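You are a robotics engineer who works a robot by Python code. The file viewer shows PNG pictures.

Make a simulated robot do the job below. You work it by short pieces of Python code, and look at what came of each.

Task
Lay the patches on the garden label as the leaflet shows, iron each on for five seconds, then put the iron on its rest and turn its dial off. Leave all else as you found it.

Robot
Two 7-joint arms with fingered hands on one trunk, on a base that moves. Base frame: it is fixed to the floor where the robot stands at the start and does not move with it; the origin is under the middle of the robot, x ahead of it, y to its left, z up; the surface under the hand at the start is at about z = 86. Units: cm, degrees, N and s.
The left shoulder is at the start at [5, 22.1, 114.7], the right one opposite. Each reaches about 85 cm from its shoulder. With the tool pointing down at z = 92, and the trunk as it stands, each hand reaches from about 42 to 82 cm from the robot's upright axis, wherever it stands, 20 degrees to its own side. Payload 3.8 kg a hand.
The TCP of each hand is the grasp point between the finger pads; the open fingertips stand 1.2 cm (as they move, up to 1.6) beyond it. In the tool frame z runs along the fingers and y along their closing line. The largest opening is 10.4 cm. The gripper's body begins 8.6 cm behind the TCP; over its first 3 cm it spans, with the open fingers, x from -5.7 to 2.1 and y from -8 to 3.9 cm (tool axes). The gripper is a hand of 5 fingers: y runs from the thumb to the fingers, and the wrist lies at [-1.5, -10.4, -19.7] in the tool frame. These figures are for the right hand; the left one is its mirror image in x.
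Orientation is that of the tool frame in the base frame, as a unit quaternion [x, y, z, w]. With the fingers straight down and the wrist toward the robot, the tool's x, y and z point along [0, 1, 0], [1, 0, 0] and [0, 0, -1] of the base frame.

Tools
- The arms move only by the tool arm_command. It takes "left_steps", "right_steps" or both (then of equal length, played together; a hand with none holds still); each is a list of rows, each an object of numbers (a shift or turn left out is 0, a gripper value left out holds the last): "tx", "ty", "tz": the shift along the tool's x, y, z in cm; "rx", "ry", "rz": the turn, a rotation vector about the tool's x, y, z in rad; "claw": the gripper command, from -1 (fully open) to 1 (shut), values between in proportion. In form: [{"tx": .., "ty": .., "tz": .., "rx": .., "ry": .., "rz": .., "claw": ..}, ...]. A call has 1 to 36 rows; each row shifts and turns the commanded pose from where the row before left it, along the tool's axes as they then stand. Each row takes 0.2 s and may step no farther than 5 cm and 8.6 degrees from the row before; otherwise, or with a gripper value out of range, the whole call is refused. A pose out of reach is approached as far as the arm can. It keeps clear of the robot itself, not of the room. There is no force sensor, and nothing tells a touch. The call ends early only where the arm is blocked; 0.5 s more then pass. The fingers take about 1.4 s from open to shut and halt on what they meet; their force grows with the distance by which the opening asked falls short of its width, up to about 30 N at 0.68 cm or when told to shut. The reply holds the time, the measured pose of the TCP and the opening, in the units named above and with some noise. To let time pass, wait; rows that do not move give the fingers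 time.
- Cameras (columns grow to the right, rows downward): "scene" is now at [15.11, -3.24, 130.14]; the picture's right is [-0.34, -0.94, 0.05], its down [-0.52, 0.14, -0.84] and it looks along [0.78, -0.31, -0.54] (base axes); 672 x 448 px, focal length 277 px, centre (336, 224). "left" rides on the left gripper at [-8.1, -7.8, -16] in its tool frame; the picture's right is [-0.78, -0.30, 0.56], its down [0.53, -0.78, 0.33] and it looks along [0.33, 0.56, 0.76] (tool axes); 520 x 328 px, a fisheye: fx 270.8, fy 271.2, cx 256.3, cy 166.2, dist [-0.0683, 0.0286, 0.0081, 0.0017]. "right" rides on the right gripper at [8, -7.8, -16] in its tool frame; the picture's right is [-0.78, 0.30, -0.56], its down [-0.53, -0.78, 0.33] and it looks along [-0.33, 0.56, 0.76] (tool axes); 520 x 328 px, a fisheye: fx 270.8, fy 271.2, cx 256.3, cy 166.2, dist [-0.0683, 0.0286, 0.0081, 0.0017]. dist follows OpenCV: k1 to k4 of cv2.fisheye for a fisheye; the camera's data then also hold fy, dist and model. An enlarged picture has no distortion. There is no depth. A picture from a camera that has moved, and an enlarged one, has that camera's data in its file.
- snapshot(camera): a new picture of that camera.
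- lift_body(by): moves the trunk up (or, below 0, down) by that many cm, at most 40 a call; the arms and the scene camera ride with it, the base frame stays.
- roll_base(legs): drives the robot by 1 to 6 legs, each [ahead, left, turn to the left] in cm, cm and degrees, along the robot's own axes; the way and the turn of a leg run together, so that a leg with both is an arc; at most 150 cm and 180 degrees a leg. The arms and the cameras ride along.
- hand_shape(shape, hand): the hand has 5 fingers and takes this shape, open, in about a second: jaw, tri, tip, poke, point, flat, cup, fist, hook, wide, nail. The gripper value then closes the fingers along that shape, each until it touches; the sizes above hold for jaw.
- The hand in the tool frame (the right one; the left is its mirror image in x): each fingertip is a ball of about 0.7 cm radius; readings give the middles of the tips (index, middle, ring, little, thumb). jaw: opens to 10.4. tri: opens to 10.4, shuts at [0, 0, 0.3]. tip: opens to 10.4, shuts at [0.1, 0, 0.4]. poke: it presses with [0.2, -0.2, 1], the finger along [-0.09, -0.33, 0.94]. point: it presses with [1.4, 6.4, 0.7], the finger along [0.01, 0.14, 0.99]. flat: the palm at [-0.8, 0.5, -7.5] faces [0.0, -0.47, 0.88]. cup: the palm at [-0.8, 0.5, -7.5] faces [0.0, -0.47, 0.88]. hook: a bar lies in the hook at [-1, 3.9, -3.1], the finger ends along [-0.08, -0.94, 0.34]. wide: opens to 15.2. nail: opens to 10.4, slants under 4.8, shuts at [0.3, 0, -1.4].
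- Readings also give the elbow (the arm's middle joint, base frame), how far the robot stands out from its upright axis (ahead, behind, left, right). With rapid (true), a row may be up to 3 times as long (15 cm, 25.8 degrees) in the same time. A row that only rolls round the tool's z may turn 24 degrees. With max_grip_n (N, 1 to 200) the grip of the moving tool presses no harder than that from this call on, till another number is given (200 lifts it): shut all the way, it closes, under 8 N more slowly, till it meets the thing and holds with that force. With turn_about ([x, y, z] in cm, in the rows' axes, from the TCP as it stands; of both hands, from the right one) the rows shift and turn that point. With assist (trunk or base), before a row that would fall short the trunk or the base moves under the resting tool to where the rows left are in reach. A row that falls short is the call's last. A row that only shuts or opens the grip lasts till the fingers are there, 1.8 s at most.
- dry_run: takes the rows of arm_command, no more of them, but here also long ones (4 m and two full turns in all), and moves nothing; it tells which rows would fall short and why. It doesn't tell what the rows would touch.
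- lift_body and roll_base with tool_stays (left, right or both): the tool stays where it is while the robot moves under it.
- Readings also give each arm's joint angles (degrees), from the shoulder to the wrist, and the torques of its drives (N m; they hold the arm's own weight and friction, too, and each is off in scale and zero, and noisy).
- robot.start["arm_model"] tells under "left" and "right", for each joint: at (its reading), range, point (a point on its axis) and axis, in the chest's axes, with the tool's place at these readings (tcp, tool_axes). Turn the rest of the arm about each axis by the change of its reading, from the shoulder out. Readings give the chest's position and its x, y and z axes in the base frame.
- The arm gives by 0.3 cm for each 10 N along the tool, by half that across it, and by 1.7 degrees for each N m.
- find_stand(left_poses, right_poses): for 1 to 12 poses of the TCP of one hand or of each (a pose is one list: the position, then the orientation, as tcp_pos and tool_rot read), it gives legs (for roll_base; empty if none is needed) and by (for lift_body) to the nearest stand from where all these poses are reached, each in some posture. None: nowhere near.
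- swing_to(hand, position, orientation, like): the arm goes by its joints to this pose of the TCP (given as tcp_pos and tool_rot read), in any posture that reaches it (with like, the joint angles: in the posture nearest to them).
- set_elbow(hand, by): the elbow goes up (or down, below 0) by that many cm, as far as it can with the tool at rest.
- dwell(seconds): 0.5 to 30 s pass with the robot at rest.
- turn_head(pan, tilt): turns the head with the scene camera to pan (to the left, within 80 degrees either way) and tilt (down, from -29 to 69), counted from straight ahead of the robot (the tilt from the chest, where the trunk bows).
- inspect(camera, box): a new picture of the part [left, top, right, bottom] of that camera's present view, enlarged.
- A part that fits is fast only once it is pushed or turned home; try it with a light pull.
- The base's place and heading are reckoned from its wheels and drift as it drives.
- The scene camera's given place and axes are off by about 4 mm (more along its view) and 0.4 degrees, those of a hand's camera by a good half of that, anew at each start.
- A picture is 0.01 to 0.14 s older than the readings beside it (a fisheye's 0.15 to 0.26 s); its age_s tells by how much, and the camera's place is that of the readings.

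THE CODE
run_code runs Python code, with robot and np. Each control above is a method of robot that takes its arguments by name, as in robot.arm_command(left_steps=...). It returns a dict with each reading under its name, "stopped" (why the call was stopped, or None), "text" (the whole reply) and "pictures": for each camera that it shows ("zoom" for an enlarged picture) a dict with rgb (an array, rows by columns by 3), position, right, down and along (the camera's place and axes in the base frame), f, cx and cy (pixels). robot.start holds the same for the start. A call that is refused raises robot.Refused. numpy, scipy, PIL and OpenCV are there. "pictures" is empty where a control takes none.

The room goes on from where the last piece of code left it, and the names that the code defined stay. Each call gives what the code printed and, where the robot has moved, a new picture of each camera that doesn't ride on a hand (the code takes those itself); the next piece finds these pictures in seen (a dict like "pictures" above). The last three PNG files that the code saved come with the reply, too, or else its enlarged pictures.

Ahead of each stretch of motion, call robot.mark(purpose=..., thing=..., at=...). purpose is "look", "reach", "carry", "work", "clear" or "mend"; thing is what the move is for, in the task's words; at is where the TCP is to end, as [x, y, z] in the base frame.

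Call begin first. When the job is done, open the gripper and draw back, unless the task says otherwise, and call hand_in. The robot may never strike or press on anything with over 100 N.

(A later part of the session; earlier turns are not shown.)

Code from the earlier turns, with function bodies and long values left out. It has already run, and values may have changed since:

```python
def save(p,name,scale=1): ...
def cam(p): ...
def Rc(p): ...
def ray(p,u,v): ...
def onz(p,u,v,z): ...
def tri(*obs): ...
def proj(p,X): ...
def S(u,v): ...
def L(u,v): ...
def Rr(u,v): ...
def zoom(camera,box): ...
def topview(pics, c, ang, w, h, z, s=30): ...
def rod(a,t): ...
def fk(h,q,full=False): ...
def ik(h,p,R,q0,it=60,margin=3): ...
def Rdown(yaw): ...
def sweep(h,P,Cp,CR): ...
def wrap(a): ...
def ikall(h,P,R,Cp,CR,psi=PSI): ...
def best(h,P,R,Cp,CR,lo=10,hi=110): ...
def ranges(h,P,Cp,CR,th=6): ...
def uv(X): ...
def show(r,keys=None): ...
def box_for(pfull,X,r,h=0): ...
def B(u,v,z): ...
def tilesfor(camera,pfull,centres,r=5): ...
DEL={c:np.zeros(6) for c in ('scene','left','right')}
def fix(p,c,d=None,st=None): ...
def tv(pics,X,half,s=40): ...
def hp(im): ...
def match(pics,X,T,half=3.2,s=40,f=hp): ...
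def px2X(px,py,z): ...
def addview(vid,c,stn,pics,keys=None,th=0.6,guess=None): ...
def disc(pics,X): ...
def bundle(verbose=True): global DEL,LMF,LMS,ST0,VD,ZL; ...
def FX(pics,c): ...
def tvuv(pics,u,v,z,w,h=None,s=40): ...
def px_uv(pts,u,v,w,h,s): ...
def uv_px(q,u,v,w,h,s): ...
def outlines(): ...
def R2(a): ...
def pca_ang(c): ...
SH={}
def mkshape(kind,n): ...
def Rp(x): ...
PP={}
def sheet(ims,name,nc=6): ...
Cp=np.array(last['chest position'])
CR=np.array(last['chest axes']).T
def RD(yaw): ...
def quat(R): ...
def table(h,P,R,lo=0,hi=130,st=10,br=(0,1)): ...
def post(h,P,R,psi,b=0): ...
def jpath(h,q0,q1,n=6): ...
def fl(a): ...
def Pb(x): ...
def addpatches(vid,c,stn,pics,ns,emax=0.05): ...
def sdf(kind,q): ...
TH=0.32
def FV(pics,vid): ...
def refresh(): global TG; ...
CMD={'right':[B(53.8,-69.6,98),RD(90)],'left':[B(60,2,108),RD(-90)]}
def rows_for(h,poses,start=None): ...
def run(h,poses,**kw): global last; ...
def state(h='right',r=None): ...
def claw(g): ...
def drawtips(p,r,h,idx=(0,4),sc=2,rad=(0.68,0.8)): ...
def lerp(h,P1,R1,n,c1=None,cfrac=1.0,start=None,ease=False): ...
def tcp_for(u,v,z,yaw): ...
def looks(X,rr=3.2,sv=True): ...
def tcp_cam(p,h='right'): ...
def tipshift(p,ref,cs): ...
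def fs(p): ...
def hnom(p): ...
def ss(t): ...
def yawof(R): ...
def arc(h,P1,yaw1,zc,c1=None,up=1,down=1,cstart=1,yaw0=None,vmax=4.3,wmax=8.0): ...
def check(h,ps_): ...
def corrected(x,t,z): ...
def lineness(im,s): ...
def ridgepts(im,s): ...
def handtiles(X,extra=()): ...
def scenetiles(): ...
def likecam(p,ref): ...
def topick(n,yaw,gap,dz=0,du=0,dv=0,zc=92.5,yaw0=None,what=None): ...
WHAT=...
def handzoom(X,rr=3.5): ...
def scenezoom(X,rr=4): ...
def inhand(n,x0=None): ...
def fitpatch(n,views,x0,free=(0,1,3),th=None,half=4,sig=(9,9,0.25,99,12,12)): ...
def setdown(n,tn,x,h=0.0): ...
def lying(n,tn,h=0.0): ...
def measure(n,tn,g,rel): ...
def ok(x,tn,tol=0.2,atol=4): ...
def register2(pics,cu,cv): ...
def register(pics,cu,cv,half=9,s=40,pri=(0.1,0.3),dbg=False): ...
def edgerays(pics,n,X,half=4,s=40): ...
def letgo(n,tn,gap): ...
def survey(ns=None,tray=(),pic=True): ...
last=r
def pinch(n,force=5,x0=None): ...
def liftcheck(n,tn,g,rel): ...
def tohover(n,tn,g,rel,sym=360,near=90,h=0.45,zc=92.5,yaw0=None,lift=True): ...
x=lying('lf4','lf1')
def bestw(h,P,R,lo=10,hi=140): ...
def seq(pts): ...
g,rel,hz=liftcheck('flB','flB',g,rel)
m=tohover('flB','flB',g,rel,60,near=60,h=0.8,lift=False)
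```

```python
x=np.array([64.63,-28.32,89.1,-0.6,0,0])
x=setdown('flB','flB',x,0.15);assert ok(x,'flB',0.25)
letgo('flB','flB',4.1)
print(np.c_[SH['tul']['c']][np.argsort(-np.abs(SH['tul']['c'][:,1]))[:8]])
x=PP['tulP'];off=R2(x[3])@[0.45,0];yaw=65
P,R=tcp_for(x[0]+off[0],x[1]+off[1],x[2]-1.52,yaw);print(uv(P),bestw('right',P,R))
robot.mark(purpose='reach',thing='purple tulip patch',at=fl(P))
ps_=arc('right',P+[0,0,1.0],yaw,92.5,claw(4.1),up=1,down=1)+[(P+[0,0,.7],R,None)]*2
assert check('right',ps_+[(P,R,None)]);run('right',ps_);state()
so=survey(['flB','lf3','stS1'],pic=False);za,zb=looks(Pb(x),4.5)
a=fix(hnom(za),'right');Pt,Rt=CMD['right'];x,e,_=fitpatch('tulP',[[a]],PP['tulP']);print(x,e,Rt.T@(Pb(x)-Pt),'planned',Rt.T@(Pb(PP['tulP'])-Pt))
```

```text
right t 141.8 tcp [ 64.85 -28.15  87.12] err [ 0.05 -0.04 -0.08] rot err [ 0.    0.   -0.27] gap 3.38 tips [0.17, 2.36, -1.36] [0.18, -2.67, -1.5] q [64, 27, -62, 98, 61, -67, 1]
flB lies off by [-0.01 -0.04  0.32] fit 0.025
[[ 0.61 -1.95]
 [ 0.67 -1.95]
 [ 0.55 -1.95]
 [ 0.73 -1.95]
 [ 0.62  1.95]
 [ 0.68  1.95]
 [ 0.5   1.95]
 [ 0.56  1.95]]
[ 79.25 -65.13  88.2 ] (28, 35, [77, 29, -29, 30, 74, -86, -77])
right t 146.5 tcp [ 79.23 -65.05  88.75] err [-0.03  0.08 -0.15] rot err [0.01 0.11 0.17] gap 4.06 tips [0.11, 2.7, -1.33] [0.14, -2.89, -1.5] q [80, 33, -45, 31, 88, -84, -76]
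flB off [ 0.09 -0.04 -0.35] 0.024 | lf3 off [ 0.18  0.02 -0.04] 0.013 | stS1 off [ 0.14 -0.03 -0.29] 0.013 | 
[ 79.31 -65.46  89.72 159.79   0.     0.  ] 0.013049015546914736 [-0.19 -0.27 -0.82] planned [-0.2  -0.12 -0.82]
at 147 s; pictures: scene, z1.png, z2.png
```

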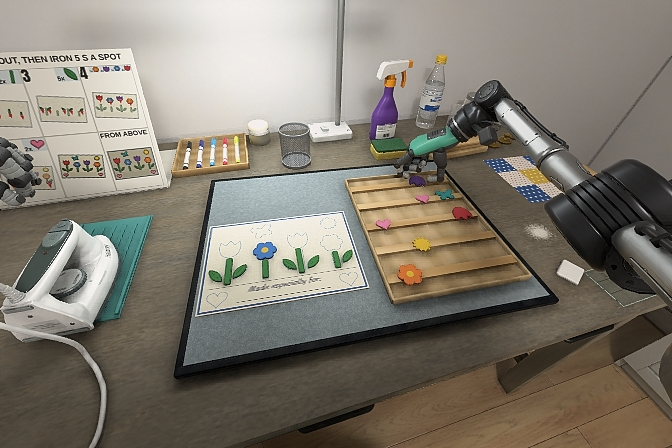

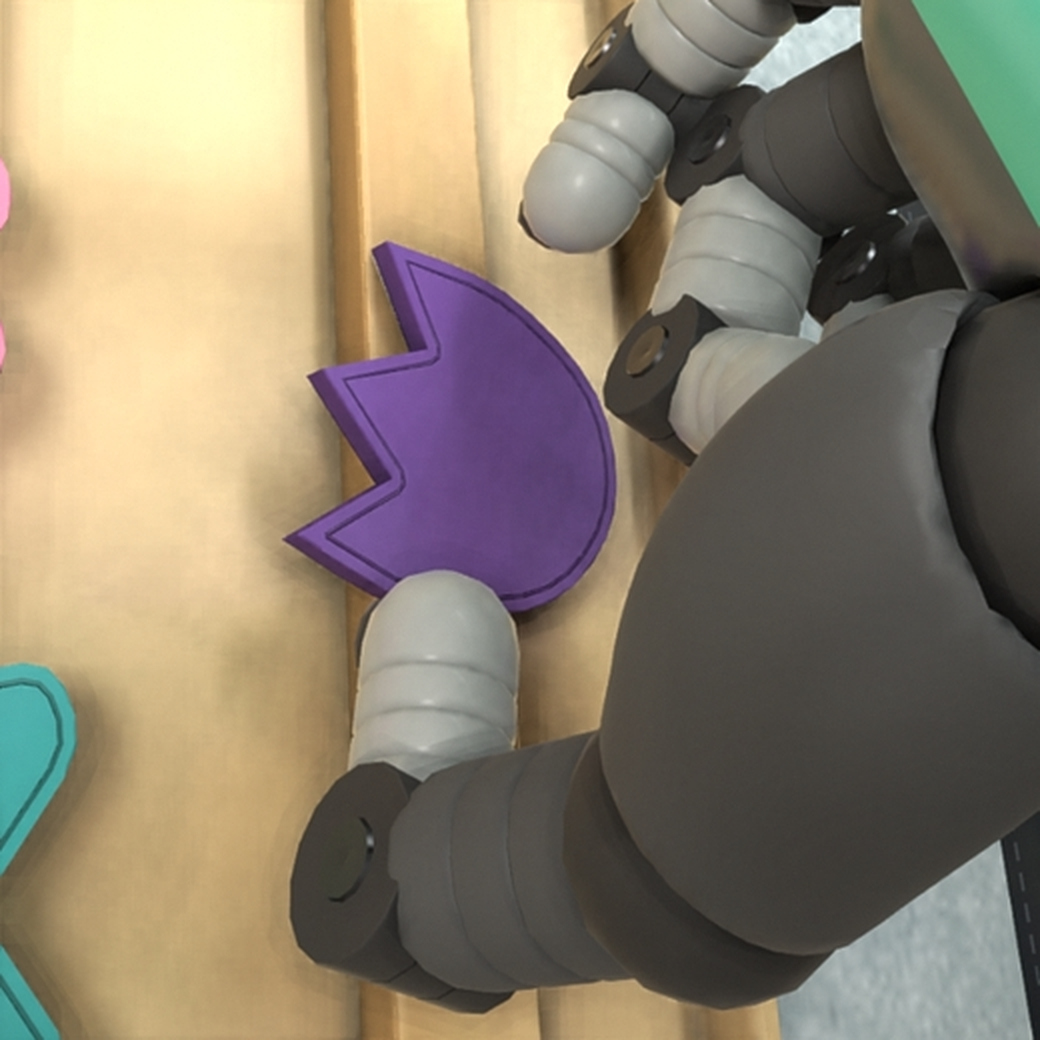

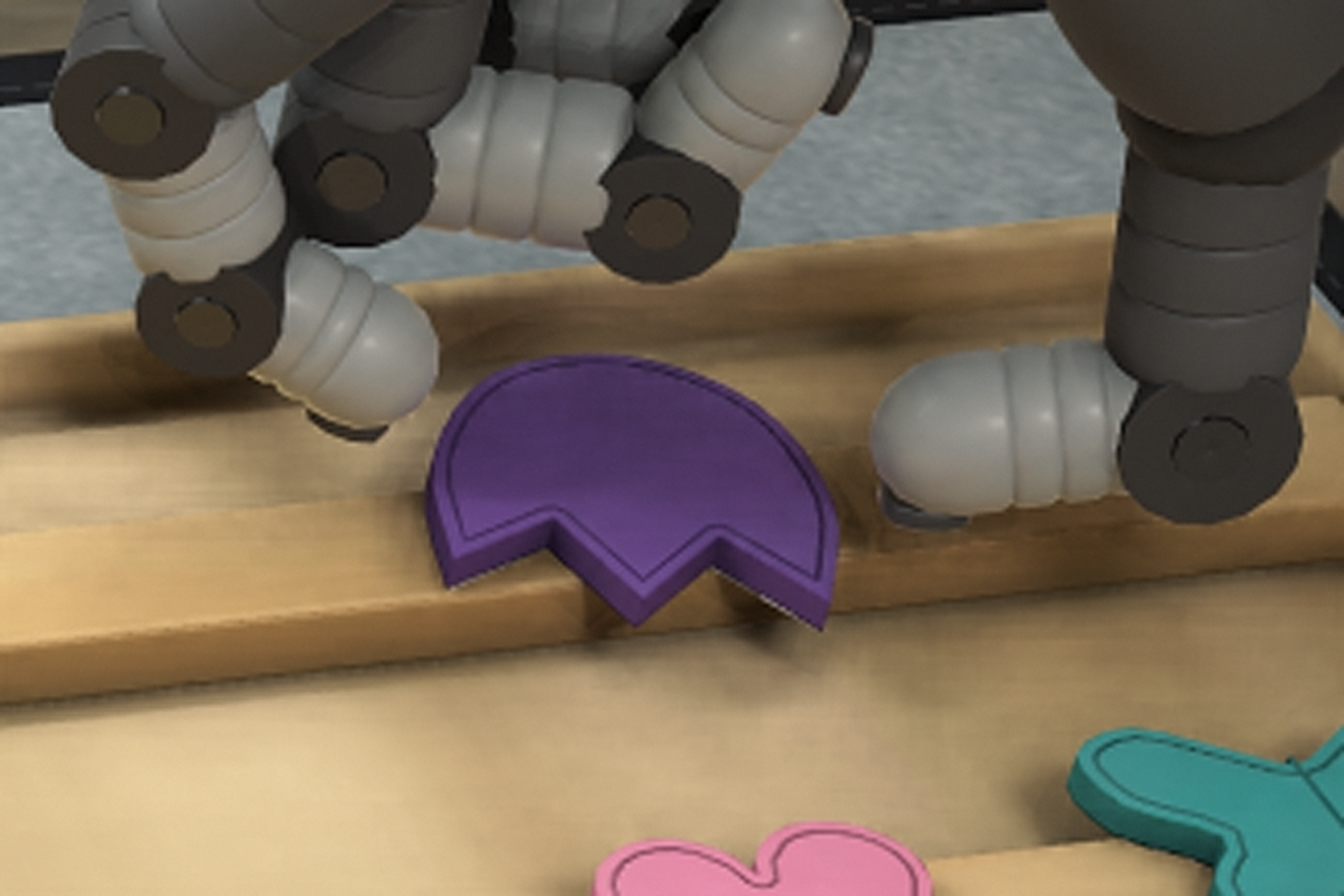

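```python
P,R=CMD['right'];P=P+R@[0.15,-0.12,0];P[2]=88.22
run('right',[(P+[0,0,.25],R,None),(P,R,None)]);state()
g,rel,hz=pinch('tulP');assert last['right_finger_gap']>2.7
WHAT['tul']='tulip patch'
g,rel,hz=liftcheck('tulP','tulP',g,rel);save(hz,'z0.png',1.3);assert last['right_finger_gap']>2.7
m=tohover('tulP','tulP',g,rel,360,near=-95,h=0.8,lift=False)
```

```text
right t 147.3 tcp [ 78.98 -65.14  88.17] err [-0.09  0.04 -0.05] rot err [0.01 0.11 0.17] gap 4.06 tips [0.11, 2.7, -1.33] [0.14, -2.89, -1.5] q [78, 34, -44, 32, 88, -83, -76]
right t 148.8 tcp [ 78.97 -65.13  88.22] err [-0.1   0.04  0.  ] rot err [0.01 0.11 0.17] gap 3.31 tips [0.22, 2.3, -1.29] [0.19, -2.5, -1.48] q [78, 34, -44, 32, 88, -83, -76]
tulP in hand [-0.41 -0.13] turn 94.2 fit 0.014
right t 149.8 tcp [ 79.17 -65.1   90.21] err [ 0.1   0.08 -0.01] rot err [0.01 0.11 0.17] gap 3.28 tips [0.26, 2.34, -1.28] [0.19, -2.5, -1.48] q [80, 34, -44, 33, 88, -85, -74]
tulP in hand [-0.42 -0.11] turn 95.2 fit 0.019
right t 155.1 tcp [ 66.55 -34.74  87.86] err [ 0.05 -0.02  0.01] rot err [ 0.11  0.01 -0.03] gap 3.3 tips [0.21, 2.29, -1.21] [0.18, -2.67, -1.42] q [99, 2, -104, 65, 82, -112, 156]
yaw -95.2
tcp err [ 0.01 -0.13  0.2 ] carried [ 66.09 -34.7   89.35  -0.06]
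hand [ 66.07 -34.7   89.35   1.14] 0.019 scene [ 65.82 -34.73  89.35   1.42] 0.013
both [ 65.95 -34.78  89.17   1.71   2.16  -3.82] 0.02 target [ 66.2  -34.63   0.  ]
at 155 s; pictures: scene, z0.png, t.png
```

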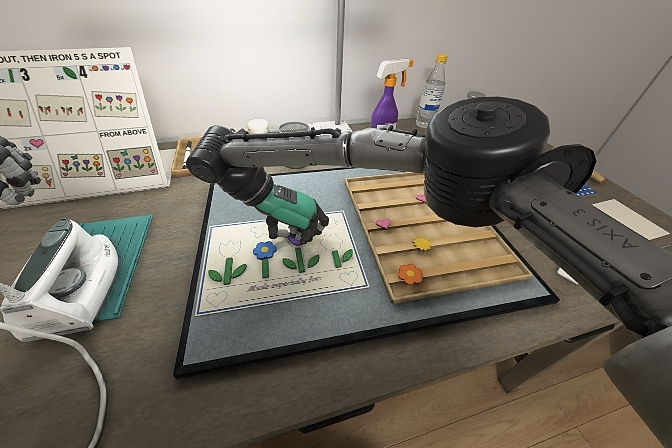

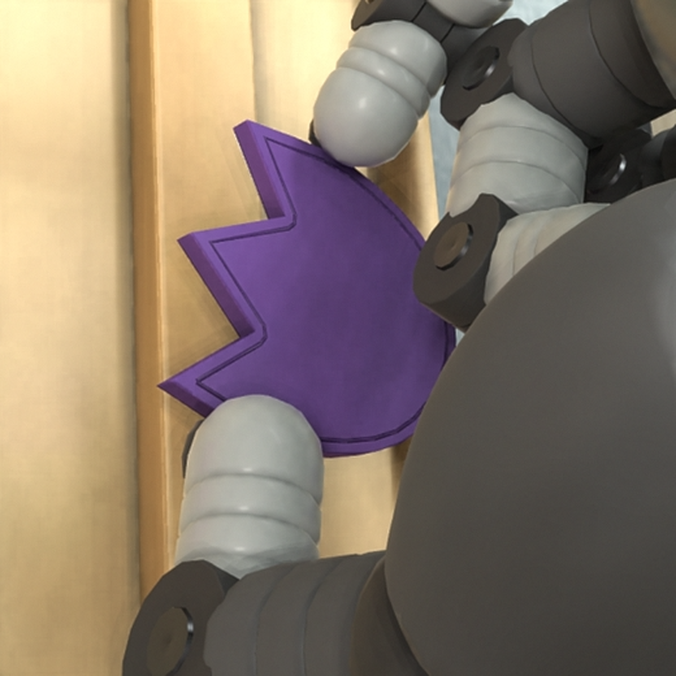

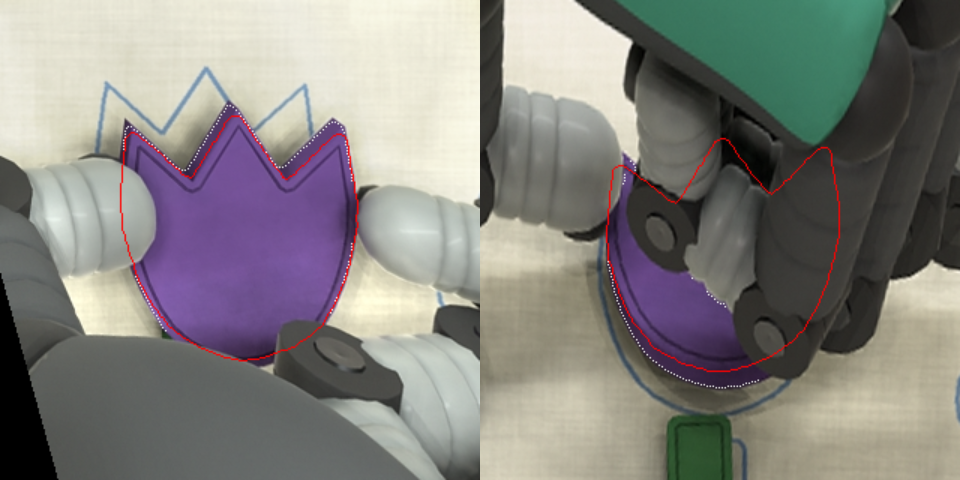

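```python
x=m[3].copy();x[0]-=0.03
x=setdown('tulP','tulP',x,0.12)
hz=handzoom(Pb(x));ht=handtiles(Pb(x));ho,hi=register(ht,*TG['tulP'][:2]);xx,e,_=fitpatch('tulP',[ho],[*TG['tulP'][:2],ZL+TH,0]);print(xx[:4],e);assert ok(xx,'tulP',0.3)
letgo('tulP','tulP',4.0)
x=PP['tulR'];off=R2(x[3])@[0.58,0];yaw=x[3]-270
P,R=tcp_for(x[0]+off[0],x[1]+off[1],x[2]-1.52,yaw)
robot.mark(purpose='reach',thing='red tulip patch',at=fl(P))
ps_=arc('right',P+[0,0,1.0],yaw,92.5,claw(4.1),up=1,down=1)+[(P+[0,0,.7],R,None)]*2
assert check('right',ps_+[(P,R,None)]);run('right',ps_);state()
so=survey(['flB','tulP','stL2'],pic=False);za,zb=looks(Pb(x),4.5)
a=fix(hnom(za),'right');Pt,Rt=CMD['right'];x,e,_=fitpatch('tulR',[[a]],PP['tulR']);print(x,e,Rt.T@(Pb(x)-Pt),'planned',Rt.T@(Pb(PP['tulR'])-Pt))
x2,e,_=fitpatch('tulR',[[a],[likecam(zb,so[0])]],PP['tulR'],free=(0,1,2,3));print(x2,e)
```

```text
right t 156.0 tcp [ 66.87 -34.51  87.26] err [0.09 0.08 0.09] rot err [ 0.23 -0.1  -0.06] gap 3.28 tips [0.21, 2.29, -1.21] [0.18, -2.67, -1.42] q [98, 0, -104, 62, 82, -112, 157]
tulP lies off by [ 0.07  0.07 -1.96] fit 0.007
[ 66.34 -34.67  88.43  -0.51] 0.018804478749371058
right t 160.6 tcp [ 65.73 -69.83  88.79] err [ 0.1   0.09 -0.11] rot err [ 0.22  0.14 -0.25] gap 4.06 tips [0.14, 2.8, -1.32] [0.17, -2.78, -1.46] q [121, 54, -128, 98, 72, -93, 131]
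flB off [ 0.09 -0.04 -0.39] 0.025 | tulP off [ 0.21  0.03 -1.44] 0.027 | stL2 off [0.07 0.16 1.28] 0.013 | 
[ 66.67 -69.66  89.72 181.07   0.     0.  ] 0.014505135404216017 [ 1.04 -0.25 -0.82] planned [ 0.83 -0.15 -0.82]
[ 66.61 -69.74  89.61 180.43   0.     0.  ] 0.050789715547210526
at 161 s; pictures: scene, z1.png, z2.png
```

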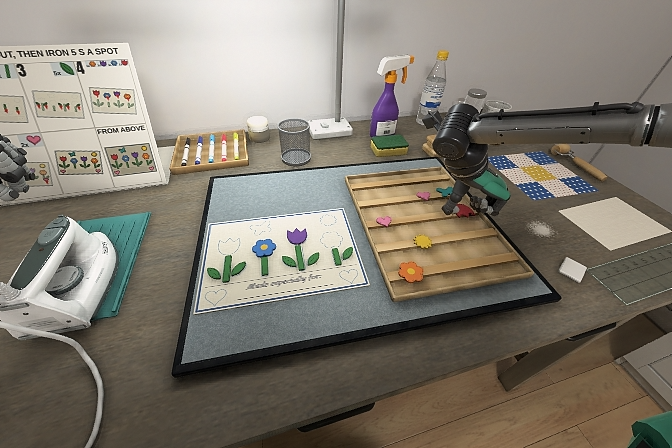

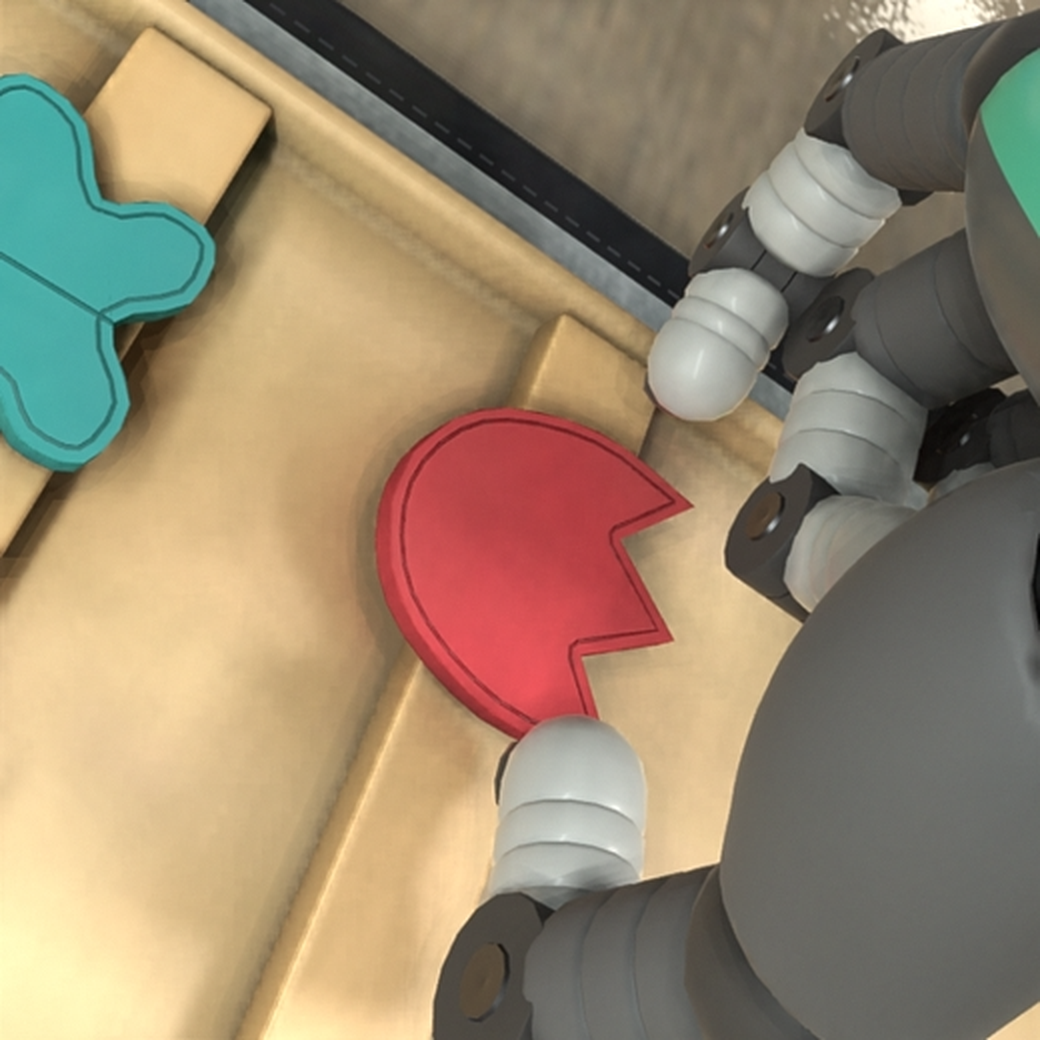

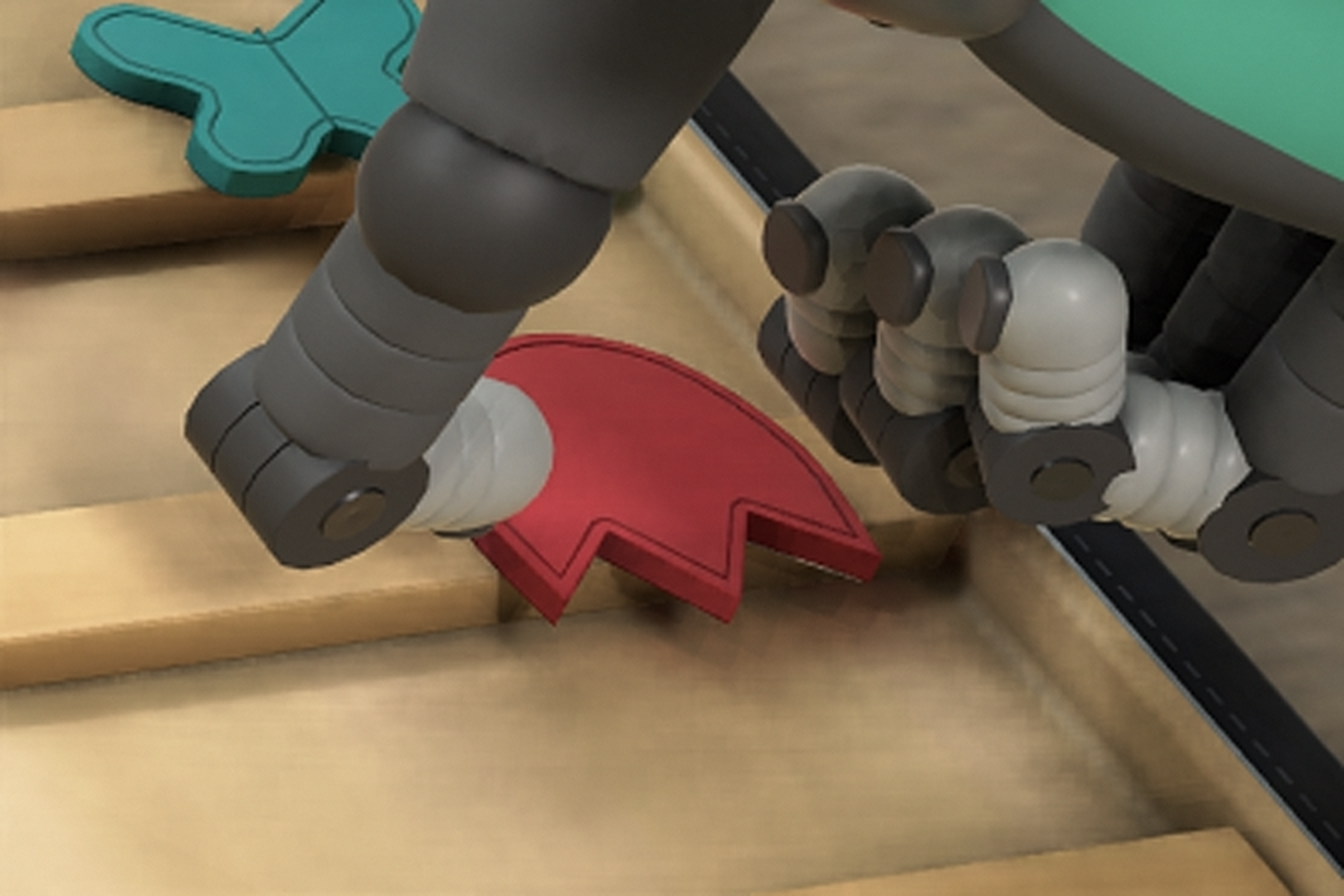

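```python
print(last['chest position'],last['chest axes'])
def fs(p): return fix(p,'scene',DEL['scene']+VD['S1'])
def scenetiles():
    st_=[fs(zoom('scene',[x_,y_,x_+112,y_+75])) for x_ in (183,275) for y_ in (195,247)]
    o,info=register(st_,63,-31,14,s=30,pri=(0.15,0.12));return (o or st_),info
def scenezoom(X,rr=4):
    pf=robot.snapshot(camera='scene')['pictures']['scene'];return fs(zoom('scene',box_for(fs(pf),X,rr,0.5)))
Cp=np.array(last['chest position']);CR=np.array(last['chest axes']).T
so,si=scenetiles();print(si);so=survey(['flB','tulP','stL2'],pic=False)
P,R=CMD['right'];P=P+R@[0.15,-0.08,0];P[2]=88.22
run('right',[(P+[0,0,.25],R,None),(P,R,None)]);state()
g,rel,hz=pinch('tulR');assert last['right_finger_gap']>2.7
g,rel,hz=liftcheck('tulR','tulR',g,rel);save(hz,'z0.png',1.3);assert last['right_finger_gap']>2.7
m=tohover('tulR','tulR',g,rel,360,near=90,h=0.8,lift=False)
```

```text
[8.65, -33.89, 114.77] [[0.9673, -0.207, -0.1467], [0.2092, 0.9779, 0.0], [0.1434, -0.0307, 0.9892]]
(array([ 0.  , -0.01,  0.01,  0.01,  0.  ,  0.01]), 1663, 1684, 0.005122705306131082)
flB off [ 0.08 -0.05 -0.37] 0.022 | tulP off [ 0.21  0.03 -1.49] 0.024 | stL2 off [0.08 0.16 1.28] 0.013 | 
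right t 161.5 tcp [ 65.89 -69.88  88.42] err [ 0.1  -0.04  0.2 ] rot err [ 0.22  0.14 -0.13] gap 4.09 tips [0.14, 2.8, -1.32] [0.17, -2.78, -1.46] q [117, 55, -125, 97, 70, -94, 131]
right t 162.9 tcp [ 65.81 -69.85  88.29] err [ 0.03 -0.01  0.07] rot err [ 0.22  0.14 -0.13] gap 3.32 tips [0.21, 2.25, -1.31] [0.19, -2.64, -1.48] q [117, 55, -125, 97, 70, -94, 131]
tulR in hand [ 0.91 -0.16] turn 270.5 fit 0.02
right t 164.0 tcp [ 65.89 -69.93  90.2 ] err [ 0.11 -0.09 -0.02] rot err [ 0.22  0.14 -0.13] gap 3.32 tips [0.21, 2.25, -1.31] [0.18, -2.62, -1.42] q [119, 56, -123, 98, 71, -96, 129]
tulR in hand [ 0.91 -0.17] turn 271.0 fit 0.022
right t 170.0 tcp [ 67.21 -21.77  87.71] err [ 0.16 -0.13 -0.14] rot err [-0.09 -0.24 -0.48] gap 3.21 tips [0.18, 2.39, -1.3] [0.13, -2.56, -1.59] q [96, 14, -98, 72, 114, -51, -42]
yaw 89.0
tcp err [ 0.15 -0.19 -0.03] carried [ 66.28 -21.98  89.12  -0.45]
hand [ 66.26 -21.89  89.12  -1.78] 0.018 scene [ 66.18 -21.88  89.12  -3.94] 0.033
both [ 66.24 -21.88  89.12  -2.14  -4.76  -2.51] 0.018 target [ 66.25 -21.85   0.  ]
at 170 s; pictures: scene, z0.png, t.png
```

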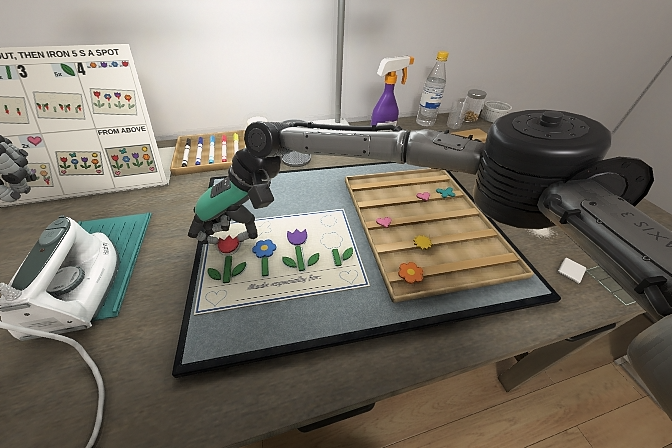

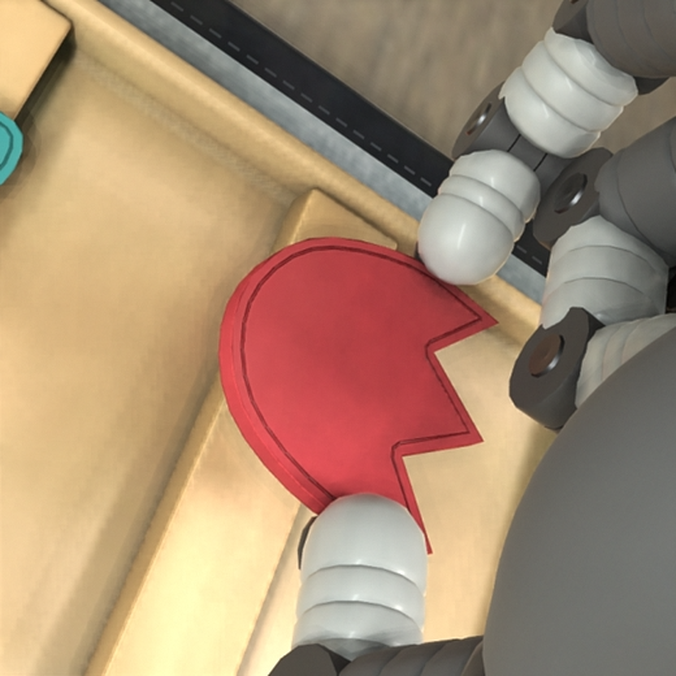

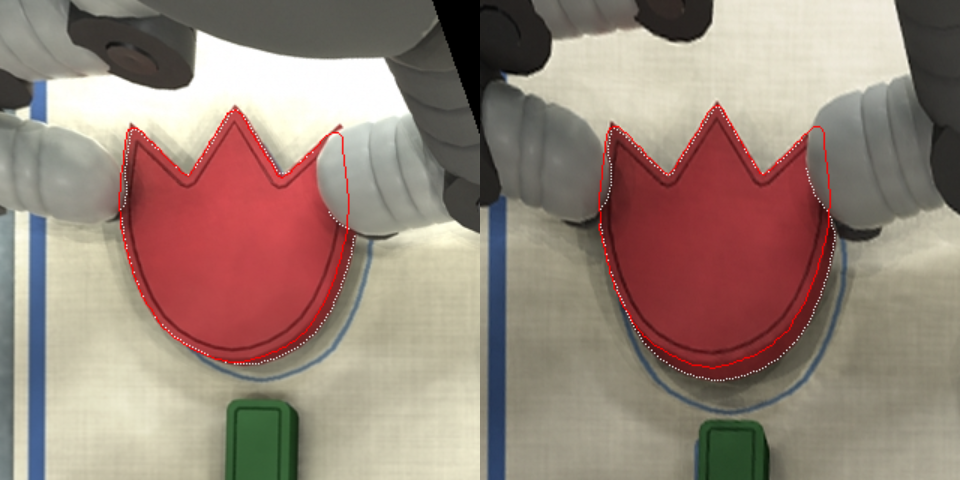

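```python
x=setdown('tulR','tulR',m[3],0.14);assert ok(x,'tulR',0.28)
letgo('tulR','tulR',4.0)
topick('flO',60,4.2,dz=-0.02);so=survey(['tulR','flB','stL1'],tray=['sun','h1','h2','but'],pic=False);print()
g,rel,hz=pinch('flO');save(hz,'z0.png',1.3);assert last['right_finger_gap']>2.5
g,rel,hz=liftcheck('flO','flO',g,rel);assert last['right_finger_gap']>2.5
m=tohover('flO','flO',g,rel,60,near=60,h=0.8,lift=False)
```

```text
right t 170.6 tcp [ 67.15 -21.46  87.23] err [0.1  0.13 0.04] rot err [ 0.14 -0.21  0.15] gap 3.24 tips [0.2, 2.35, -1.32] [0.13, -2.56, -1.59] q [94, 14, -97, 70, 115, -52, -45]
tulR lies off by [ 0.02  0.12 -0.29] fit 0.022
right t 174.8 tcp [ 54.06 -52.38  88.08] err [ 0.09  0.15 -0.06] rot err [ 0.11 -0.02 -0.31] gap 4.14 tips [0.21, 2.82, -1.27] [0.09, -2.86, -1.45] q [102, 85, -106, 128, 96, -45, -23]
tulR off [0.16 0.1  1.23] 0.027 | flB off [ 0.08 -0.05 -0.47] 0.024 | stL1 off [-0.08 -0.08 -1.36] 0.017 | 
sun moved [0. 0. 0.] 9.0 | h1 moved [-0.1   0.   -0.23] 0.025 | h2 moved [-0.08  0.01  0.29] 0.026 | but moved [-0.07  0.01  0.17] 0.021 | 
right t 176.3 tcp [ 54.08 -52.4   88.13] err [ 0.11  0.13 -0.01] rot err [ 0.04  0.23 -0.35] gap 3.5 tips [0.21, 2.37, -1.42] [0.12, -2.6, -1.54] q [102, 85, -106, 128, 96, -45, -23]
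flO in hand [ 0.4  -0.05] turn -59.2 fit 0.036
right t 177.4 tcp [ 53.91 -52.42  90.16] err [-0.06  0.11  0.02] rot err [ 0.11 -0.02 -0.35] gap 3.5 tips [0.21, 2.37, -1.42] [0.12, -2.6, -1.54] q [103, 86, -104, 129, 98, -48, -22]
flO in hand [ 0.38 -0.08] turn -58.5 fit 0.031
right t 179.4 tcp [ 64.82 -41.11  87.89] err [ 0.06 -0.02  0.04] rot err [-0.23  0.04 -0.23] gap 3.5 tips [0.21, 2.37, -1.42] [0.12, -2.6, -1.54] q [104, 52, -107, 107, 94, -40, -6]
yaw 58.5
tcp err [ 0.1  -0.04  0.15] carried [ 64.5  -40.99  89.3    0.12]
hand [ 64.57 -40.98  89.3    1.06] 0.051 scene [ 64.66 -41.05  89.3   -0.71] 0.055
both [ 64.45 -40.99  89.4   -0.59  -4.56  -2.17] 0.016 target [ 64.52 -41.01   0.  ]
at 179 s; pictures: scene, z2.png, z0.png, t.png
```

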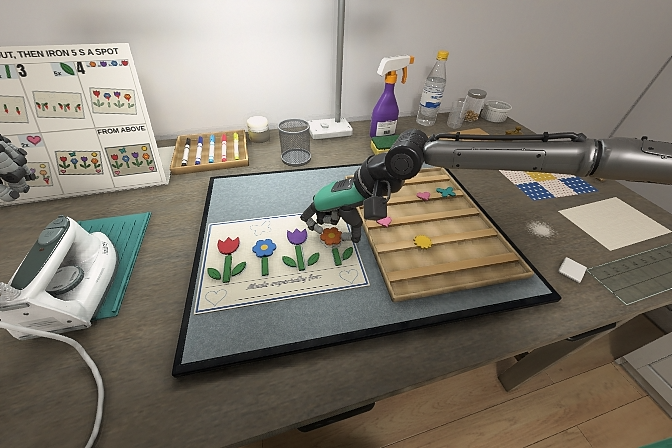

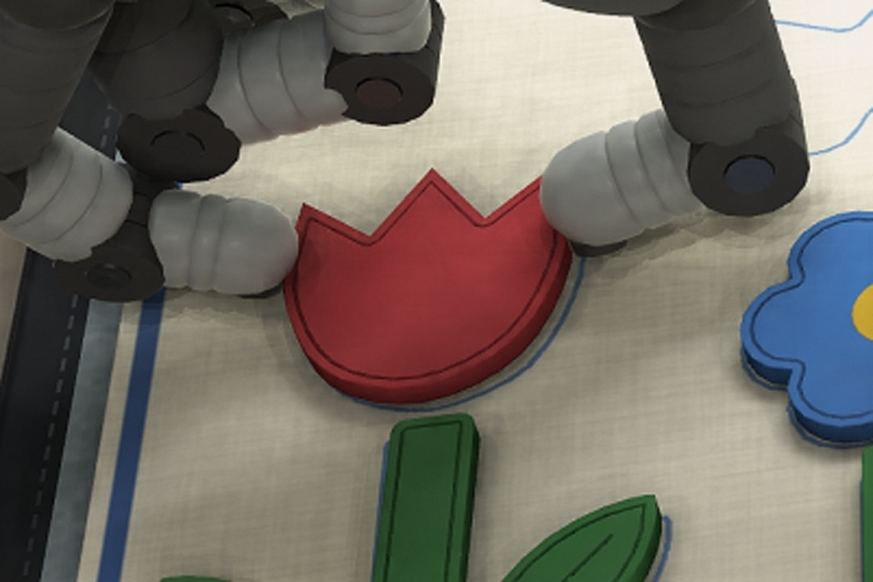

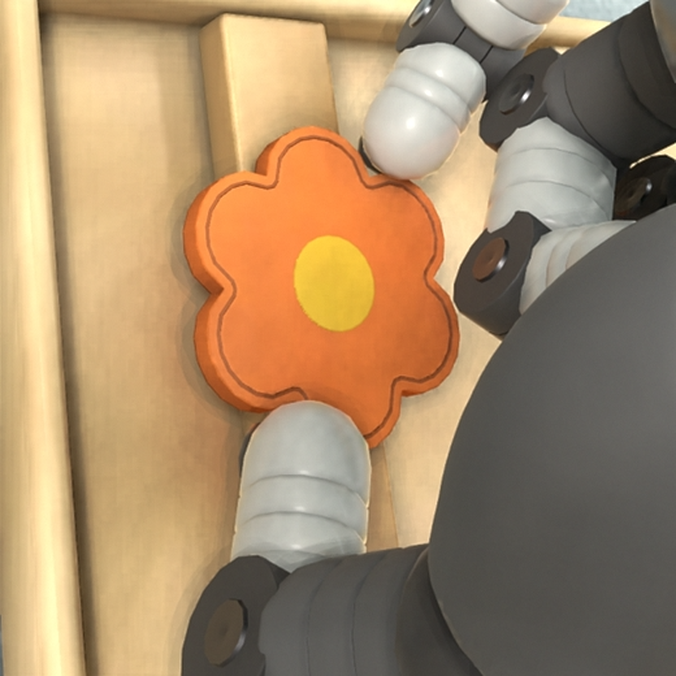

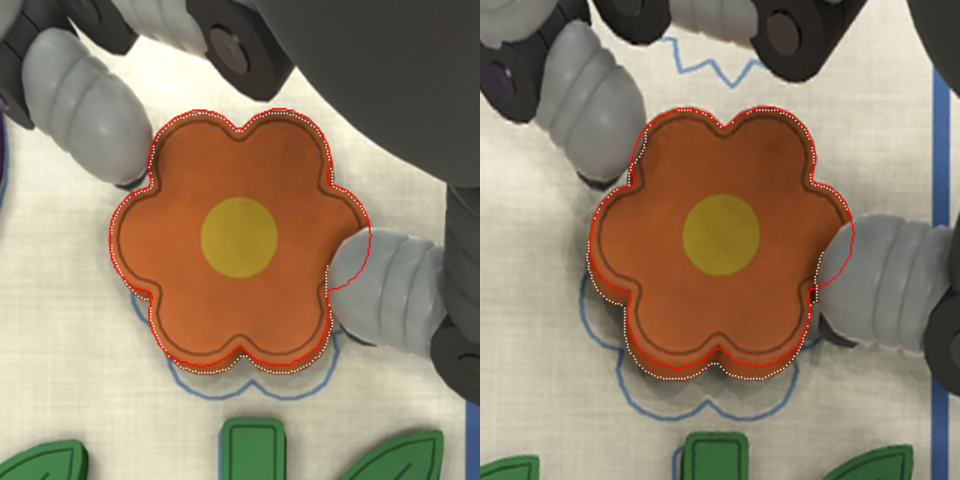

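```python
x=m[3].copy();x[:2]=[64.56,-40.99]
x=setdown('flO','flO',x,0.22);assert ok(x,'flO',0.28)
letgo('flO','flO',4.15)
topick('sun',75,3.7,dz=-0.02);so=survey(['flO','tulP','lf5','stS2'],pic=False)
g,rel,hz=pinch('sun');save(hz,'z0.png',1.3);assert last['right_finger_gap']>2.2
g,rel,hz=liftcheck('sun','sun',g,rel);assert last['right_finger_gap']>2.2
m=tohover('sun','sun',g,rel,30,near=75,h=0.7,lift=False)
```

```text
right t 180.2 tcp [ 64.85 -41.08  87.4 ] err [0.13 0.02 0.13] rot err [-0.09  0.13 -0.32] gap 3.5 tips [0.21, 2.37, -1.42] [0.12, -2.6, -1.54] q [105, 52, -109, 106, 95, -39, -7]
flO lies off by [ 0.25 -0.04 -0.39] fit 0.064
right t 183.7 tcp [ 60.   -57.53  88.02] err [-0.06 -0.03 -0.14] rot err [ 0.23 -0.12 -0.07] gap 3.62 tips [0.14, 2.6, -1.41] [0.13, -2.57, -1.42] q [98, 76, -100, 105, 118, -56, -58]
flO off [ 0.04 -0.06 -0.4 ] 0.019 | tulP off [ 0.2   0.03 -1.38] 0.024 | lf5 off [ 0.1  -0.19 -0.33] 0.022 | stS2 off [ 0.03 -0.11 -0.36] 0.012 | 
right t 185.5 tcp [ 60.12 -57.47  88.27] err [0.06 0.04 0.11] rot err [ 0.11 -0.23 -0.18] gap 2.91 tips [0.16, 2.18, -1.2] [0.16, -2.36, -1.4] q [98, 76, -100, 105, 118, -56, -58]
sun in hand [ 0.32 -0.12] turn -75.0 fit 0.035
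right t 186.5 tcp [ 60.13 -57.66  90.07] err [ 0.07 -0.15 -0.09] rot err [ 0.11 -0.23 -0.18] gap 2.87 tips [0.16, 2.18, -1.2] [0.17, -2.19, -1.56] q [99, 77, -98, 106, 119, -59, -56]
sun in hand [ 0.33 -0.12] turn -74.5 fit 0.024
right t 188.8 tcp [ 70.24 -41.27  87.75] err [-0.01  0.08  0.  ] rot err [-0.11  0.12 -0.2 ] gap 2.87 tips [0.16, 2.18, -1.2] [0.17, -2.19, -1.56] q [98, 42, -101, 84, 116, -50, -44]
yaw 74.5
tcp err [ 0.13 -0.11 -0.02] carried [ 70.03 -41.49  89.03  -0.1 ]
hand [ 70.06 -41.47  89.03   0.91] 0.034 scene [ 70.14 -41.45  89.03   0.64] 0.049
both [ 70.07 -41.44  89.01   0.07  -3.89  -1.87] 0.027 target [ 70.02 -41.44   0.  ]
at 189 s; pictures: scene, z2.png, z0.png, t.png
```

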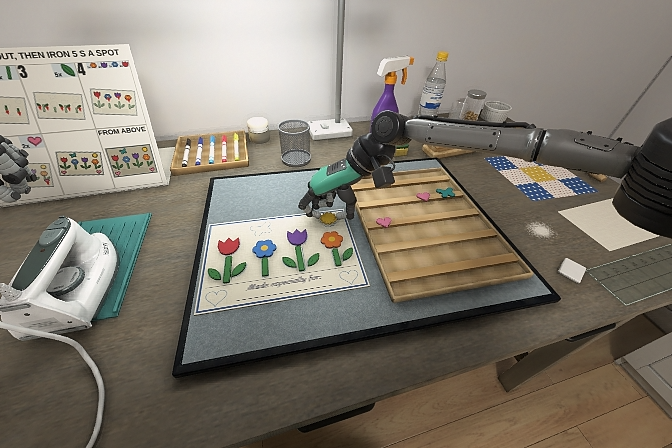

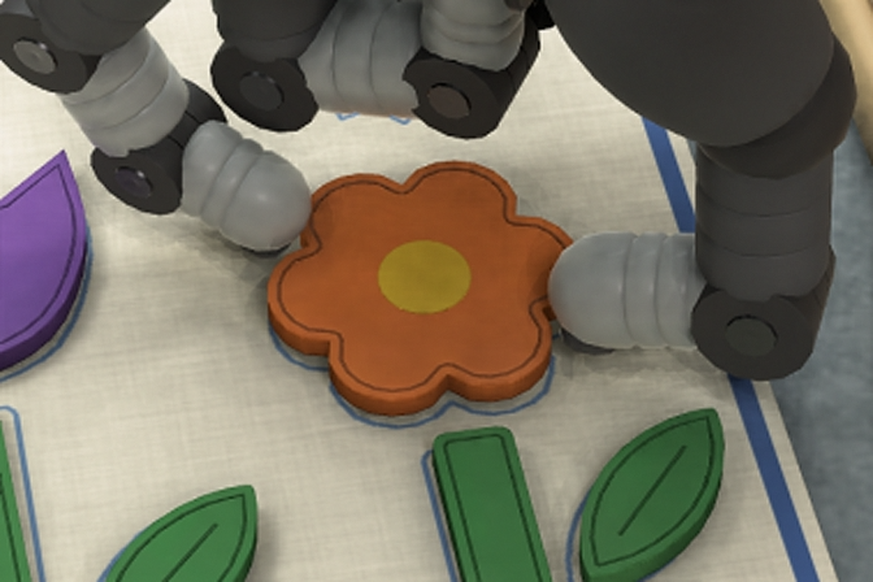

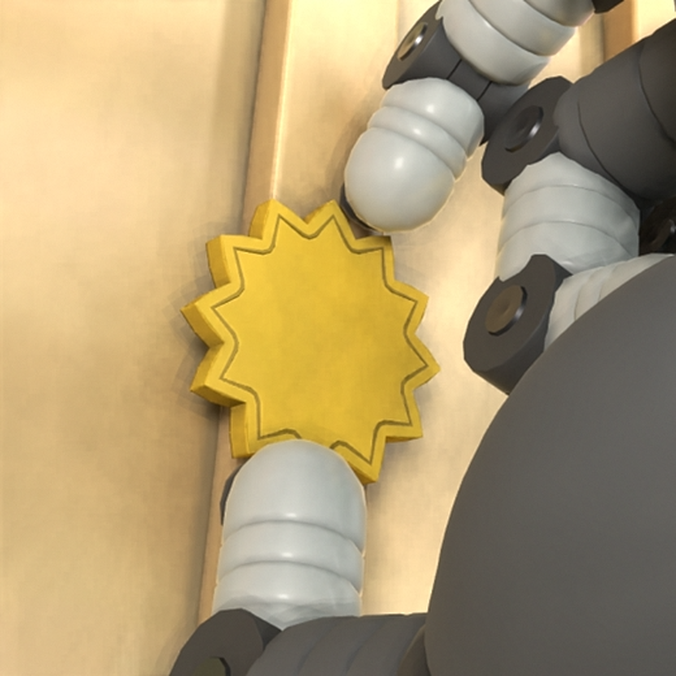

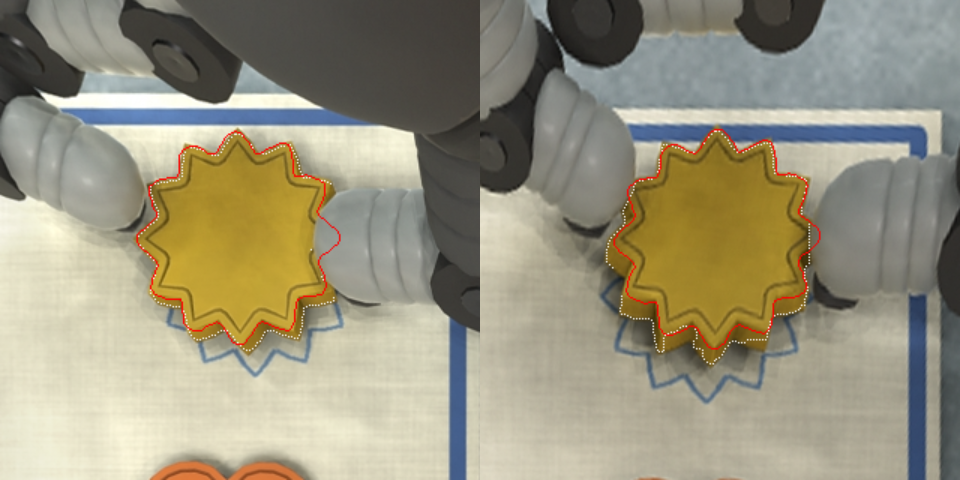

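```python
def extent(kind,ang,lat,hw=0.5):
    c=SH[kind]['c']@R2(ang);m=np.abs(c[:,1]-lat)<hw;return c[m,0].min(),c[m,0].max()
print('but',extent('but',0,0),extent('but',0,0,0.35),extent('but',90,0.2),extent('but',90,0.35))
for lat in (-0.3,-0.15,0,0.15,0.3): print('heart',lat,extent('h',45,lat),extent('h',45,lat,0.1))
x=m[3].copy();x[0]+=0.03
x=setdown('sun','sun',x,0.12);assert ok(x,'sun',0.3)
letgo('sun','sun',3.6)
lo,hi=extent('but',0,0);x=PP['but'];off=R2(x[3])@[(lo+hi)/2,0]
topick('but',x[3],hi-lo+0.25,dz=-0.04,du=off[0]-0.03,dv=off[1]);so=survey(['sun'],pic=False)
g,rel,hz=pinch('but');save(hz,'z0.png',1.3);assert last['right_finger_gap']>1.2
g,rel,hz=liftcheck('but','but',g,rel);assert last['right_finger_gap']>1.2
m=tohover('but','but',g,rel,360,near=20,h=0.8,lift=False)
```

```text
but (np.float64(-1.52), np.float64(1.08)) (np.float64(-1.35), np.float64(0.99)) (np.float64(-1.88), np.float64(1.63)) (np.float64(-1.7), np.float64(1.68))
heart -0.3 (np.float64(-1.1667261889578033), np.float64(1.5273506473629426)) (np.float64(-1.1525840533340725), np.float64(1.308147545195113))
heart -0.15 (np.float64(-1.1667261889578033), np.float64(1.5768481220460009)) (np.float64(-1.1525840533340723), np.float64(1.428355697996826))
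heart 0 (np.float64(-1.159655121145938), np.float64(1.5768481220460009)) (np.float64(-1.145512985522207), np.float64(1.5061374439273463))
heart 0.15 (np.float64(-1.1525840533340725), np.float64(1.5768481220460009)) (np.float64(-1.1384419177103415), np.float64(1.548563850798539))
heart 0.3 (np.float64(-1.1525840533340723), np.float64(1.5768481220460009)) (np.float64(-1.131370849898476), np.float64(1.5768481220460009))
right t 189.5 tcp [ 70.25 -41.3   87.21] err [0.09 0.05 0.04] rot err [-0.11  0.12 -0.13] gap 2.91 tips [0.16, 2.18, -1.2] [0.17, -2.19, -1.56] q [98, 42, -101, 84, 116, -49, -44]
sun lies off by [-0.09  0.    0.36] fit 0.04
right t 194.2 tcp [ 72.96 -69.82  88.13] err [ 0.   -0.04 -0.08] rot err [-0.12  0.23 -0.05] gap 2.99 tips [0.18, 2.27, -1.42] [0.21, -2.15, -1.53] q [110, 70, -115, 91, 80, -41, 22]
sun off [ 0.   -0.05  0.21] 0.027 | 
right t 197.3 tcp [ 73.08 -69.68  88.3 ] err [0.12 0.1  0.09] rot err [-0.18  0.14 -0.05] gap 1.24 tips [0.24, 1.43, -1.35] [0.35, -1.0, -1.57] q [110, 70, -115, 91, 80, -41, 22]
but in hand [ 0.64 -0.6 ] turn 2.1 fit 0.165
right t 198.4 tcp [ 73.08 -69.8   90.18] err [ 0.12 -0.02 -0.03] rot err [-0.02  0.16  0.11] gap 0.72 tips [0.28, 1.1, -1.47] [0.35, -0.98, -1.61] q [112, 71, -114, 92, 81, -44, 21]
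but in hand [ 0.22 -1.02] turn -13.4 fit 0.051
Traceback (most recent call last):
  File "code74", line 12, in <module>
    g,rel,hz=liftcheck('but','but',g,rel);assert last['right_finger_gap']>1.2
                                                 ^^^^^^^^^^^^^^^^^^^^^^^^^^^^
AssertionError
at 198 s; pictures: scene, z2.png, z0.png
```

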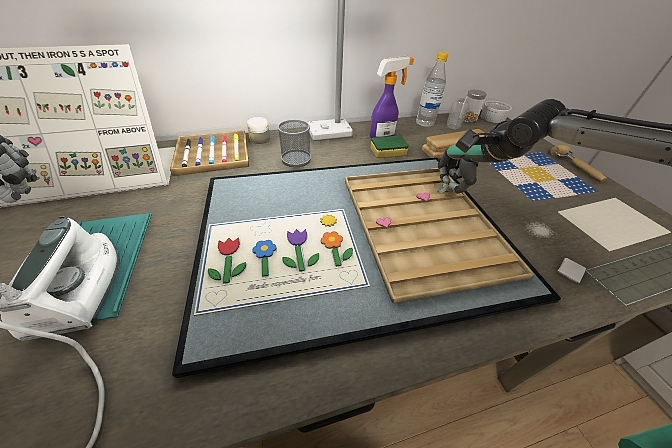

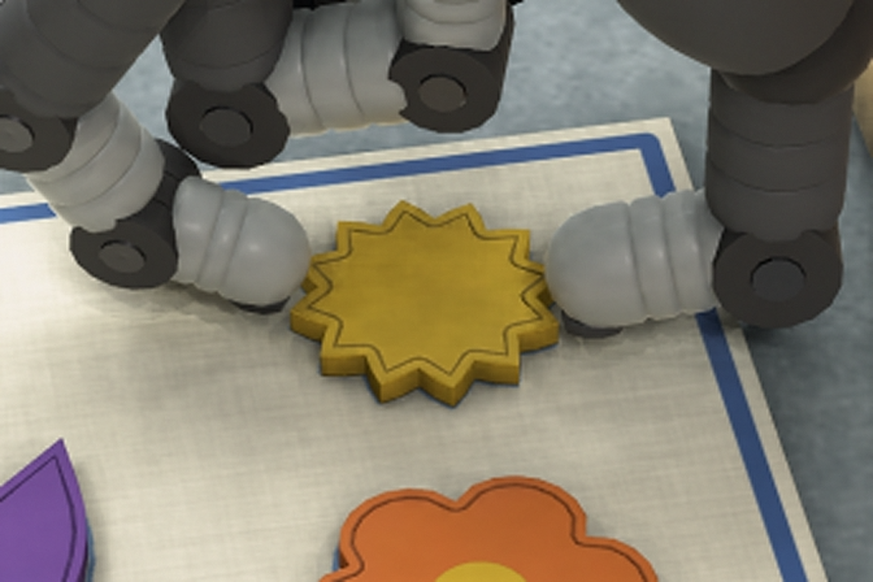

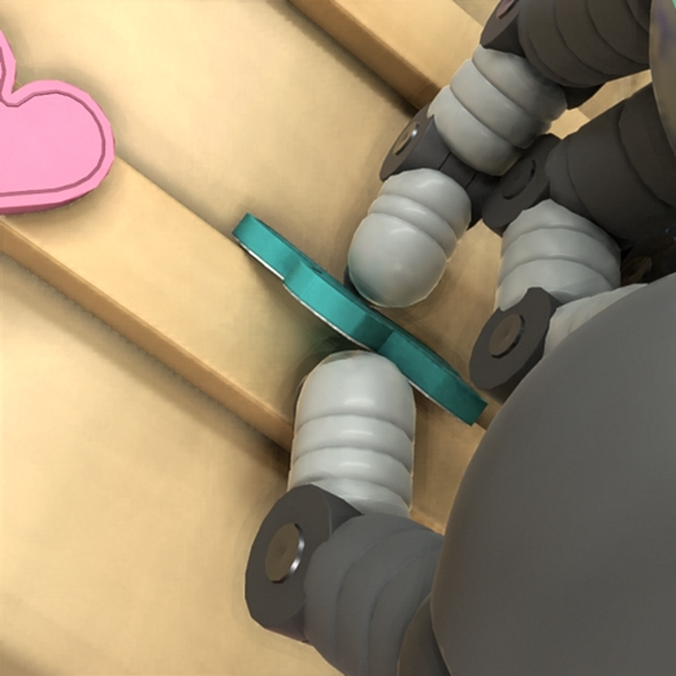

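```python
state();P,R=CMD['right'];X=P+R@[0.3,0,-1.8]
za,zb=looks(X,3.5)
```

```text
right t 198.4 tcp [ 73.08 -69.8   90.18] err [ 0.12 -0.02 -0.03] rot err [-0.02  0.16  0.11] gap 0.72 tips [0.28, 1.1, -1.47] [0.35, -0.98, -1.61] q [112, 71, -114, 92, 81, -44, 21]
at 198 s; pictures: z1.png, z2.png
```

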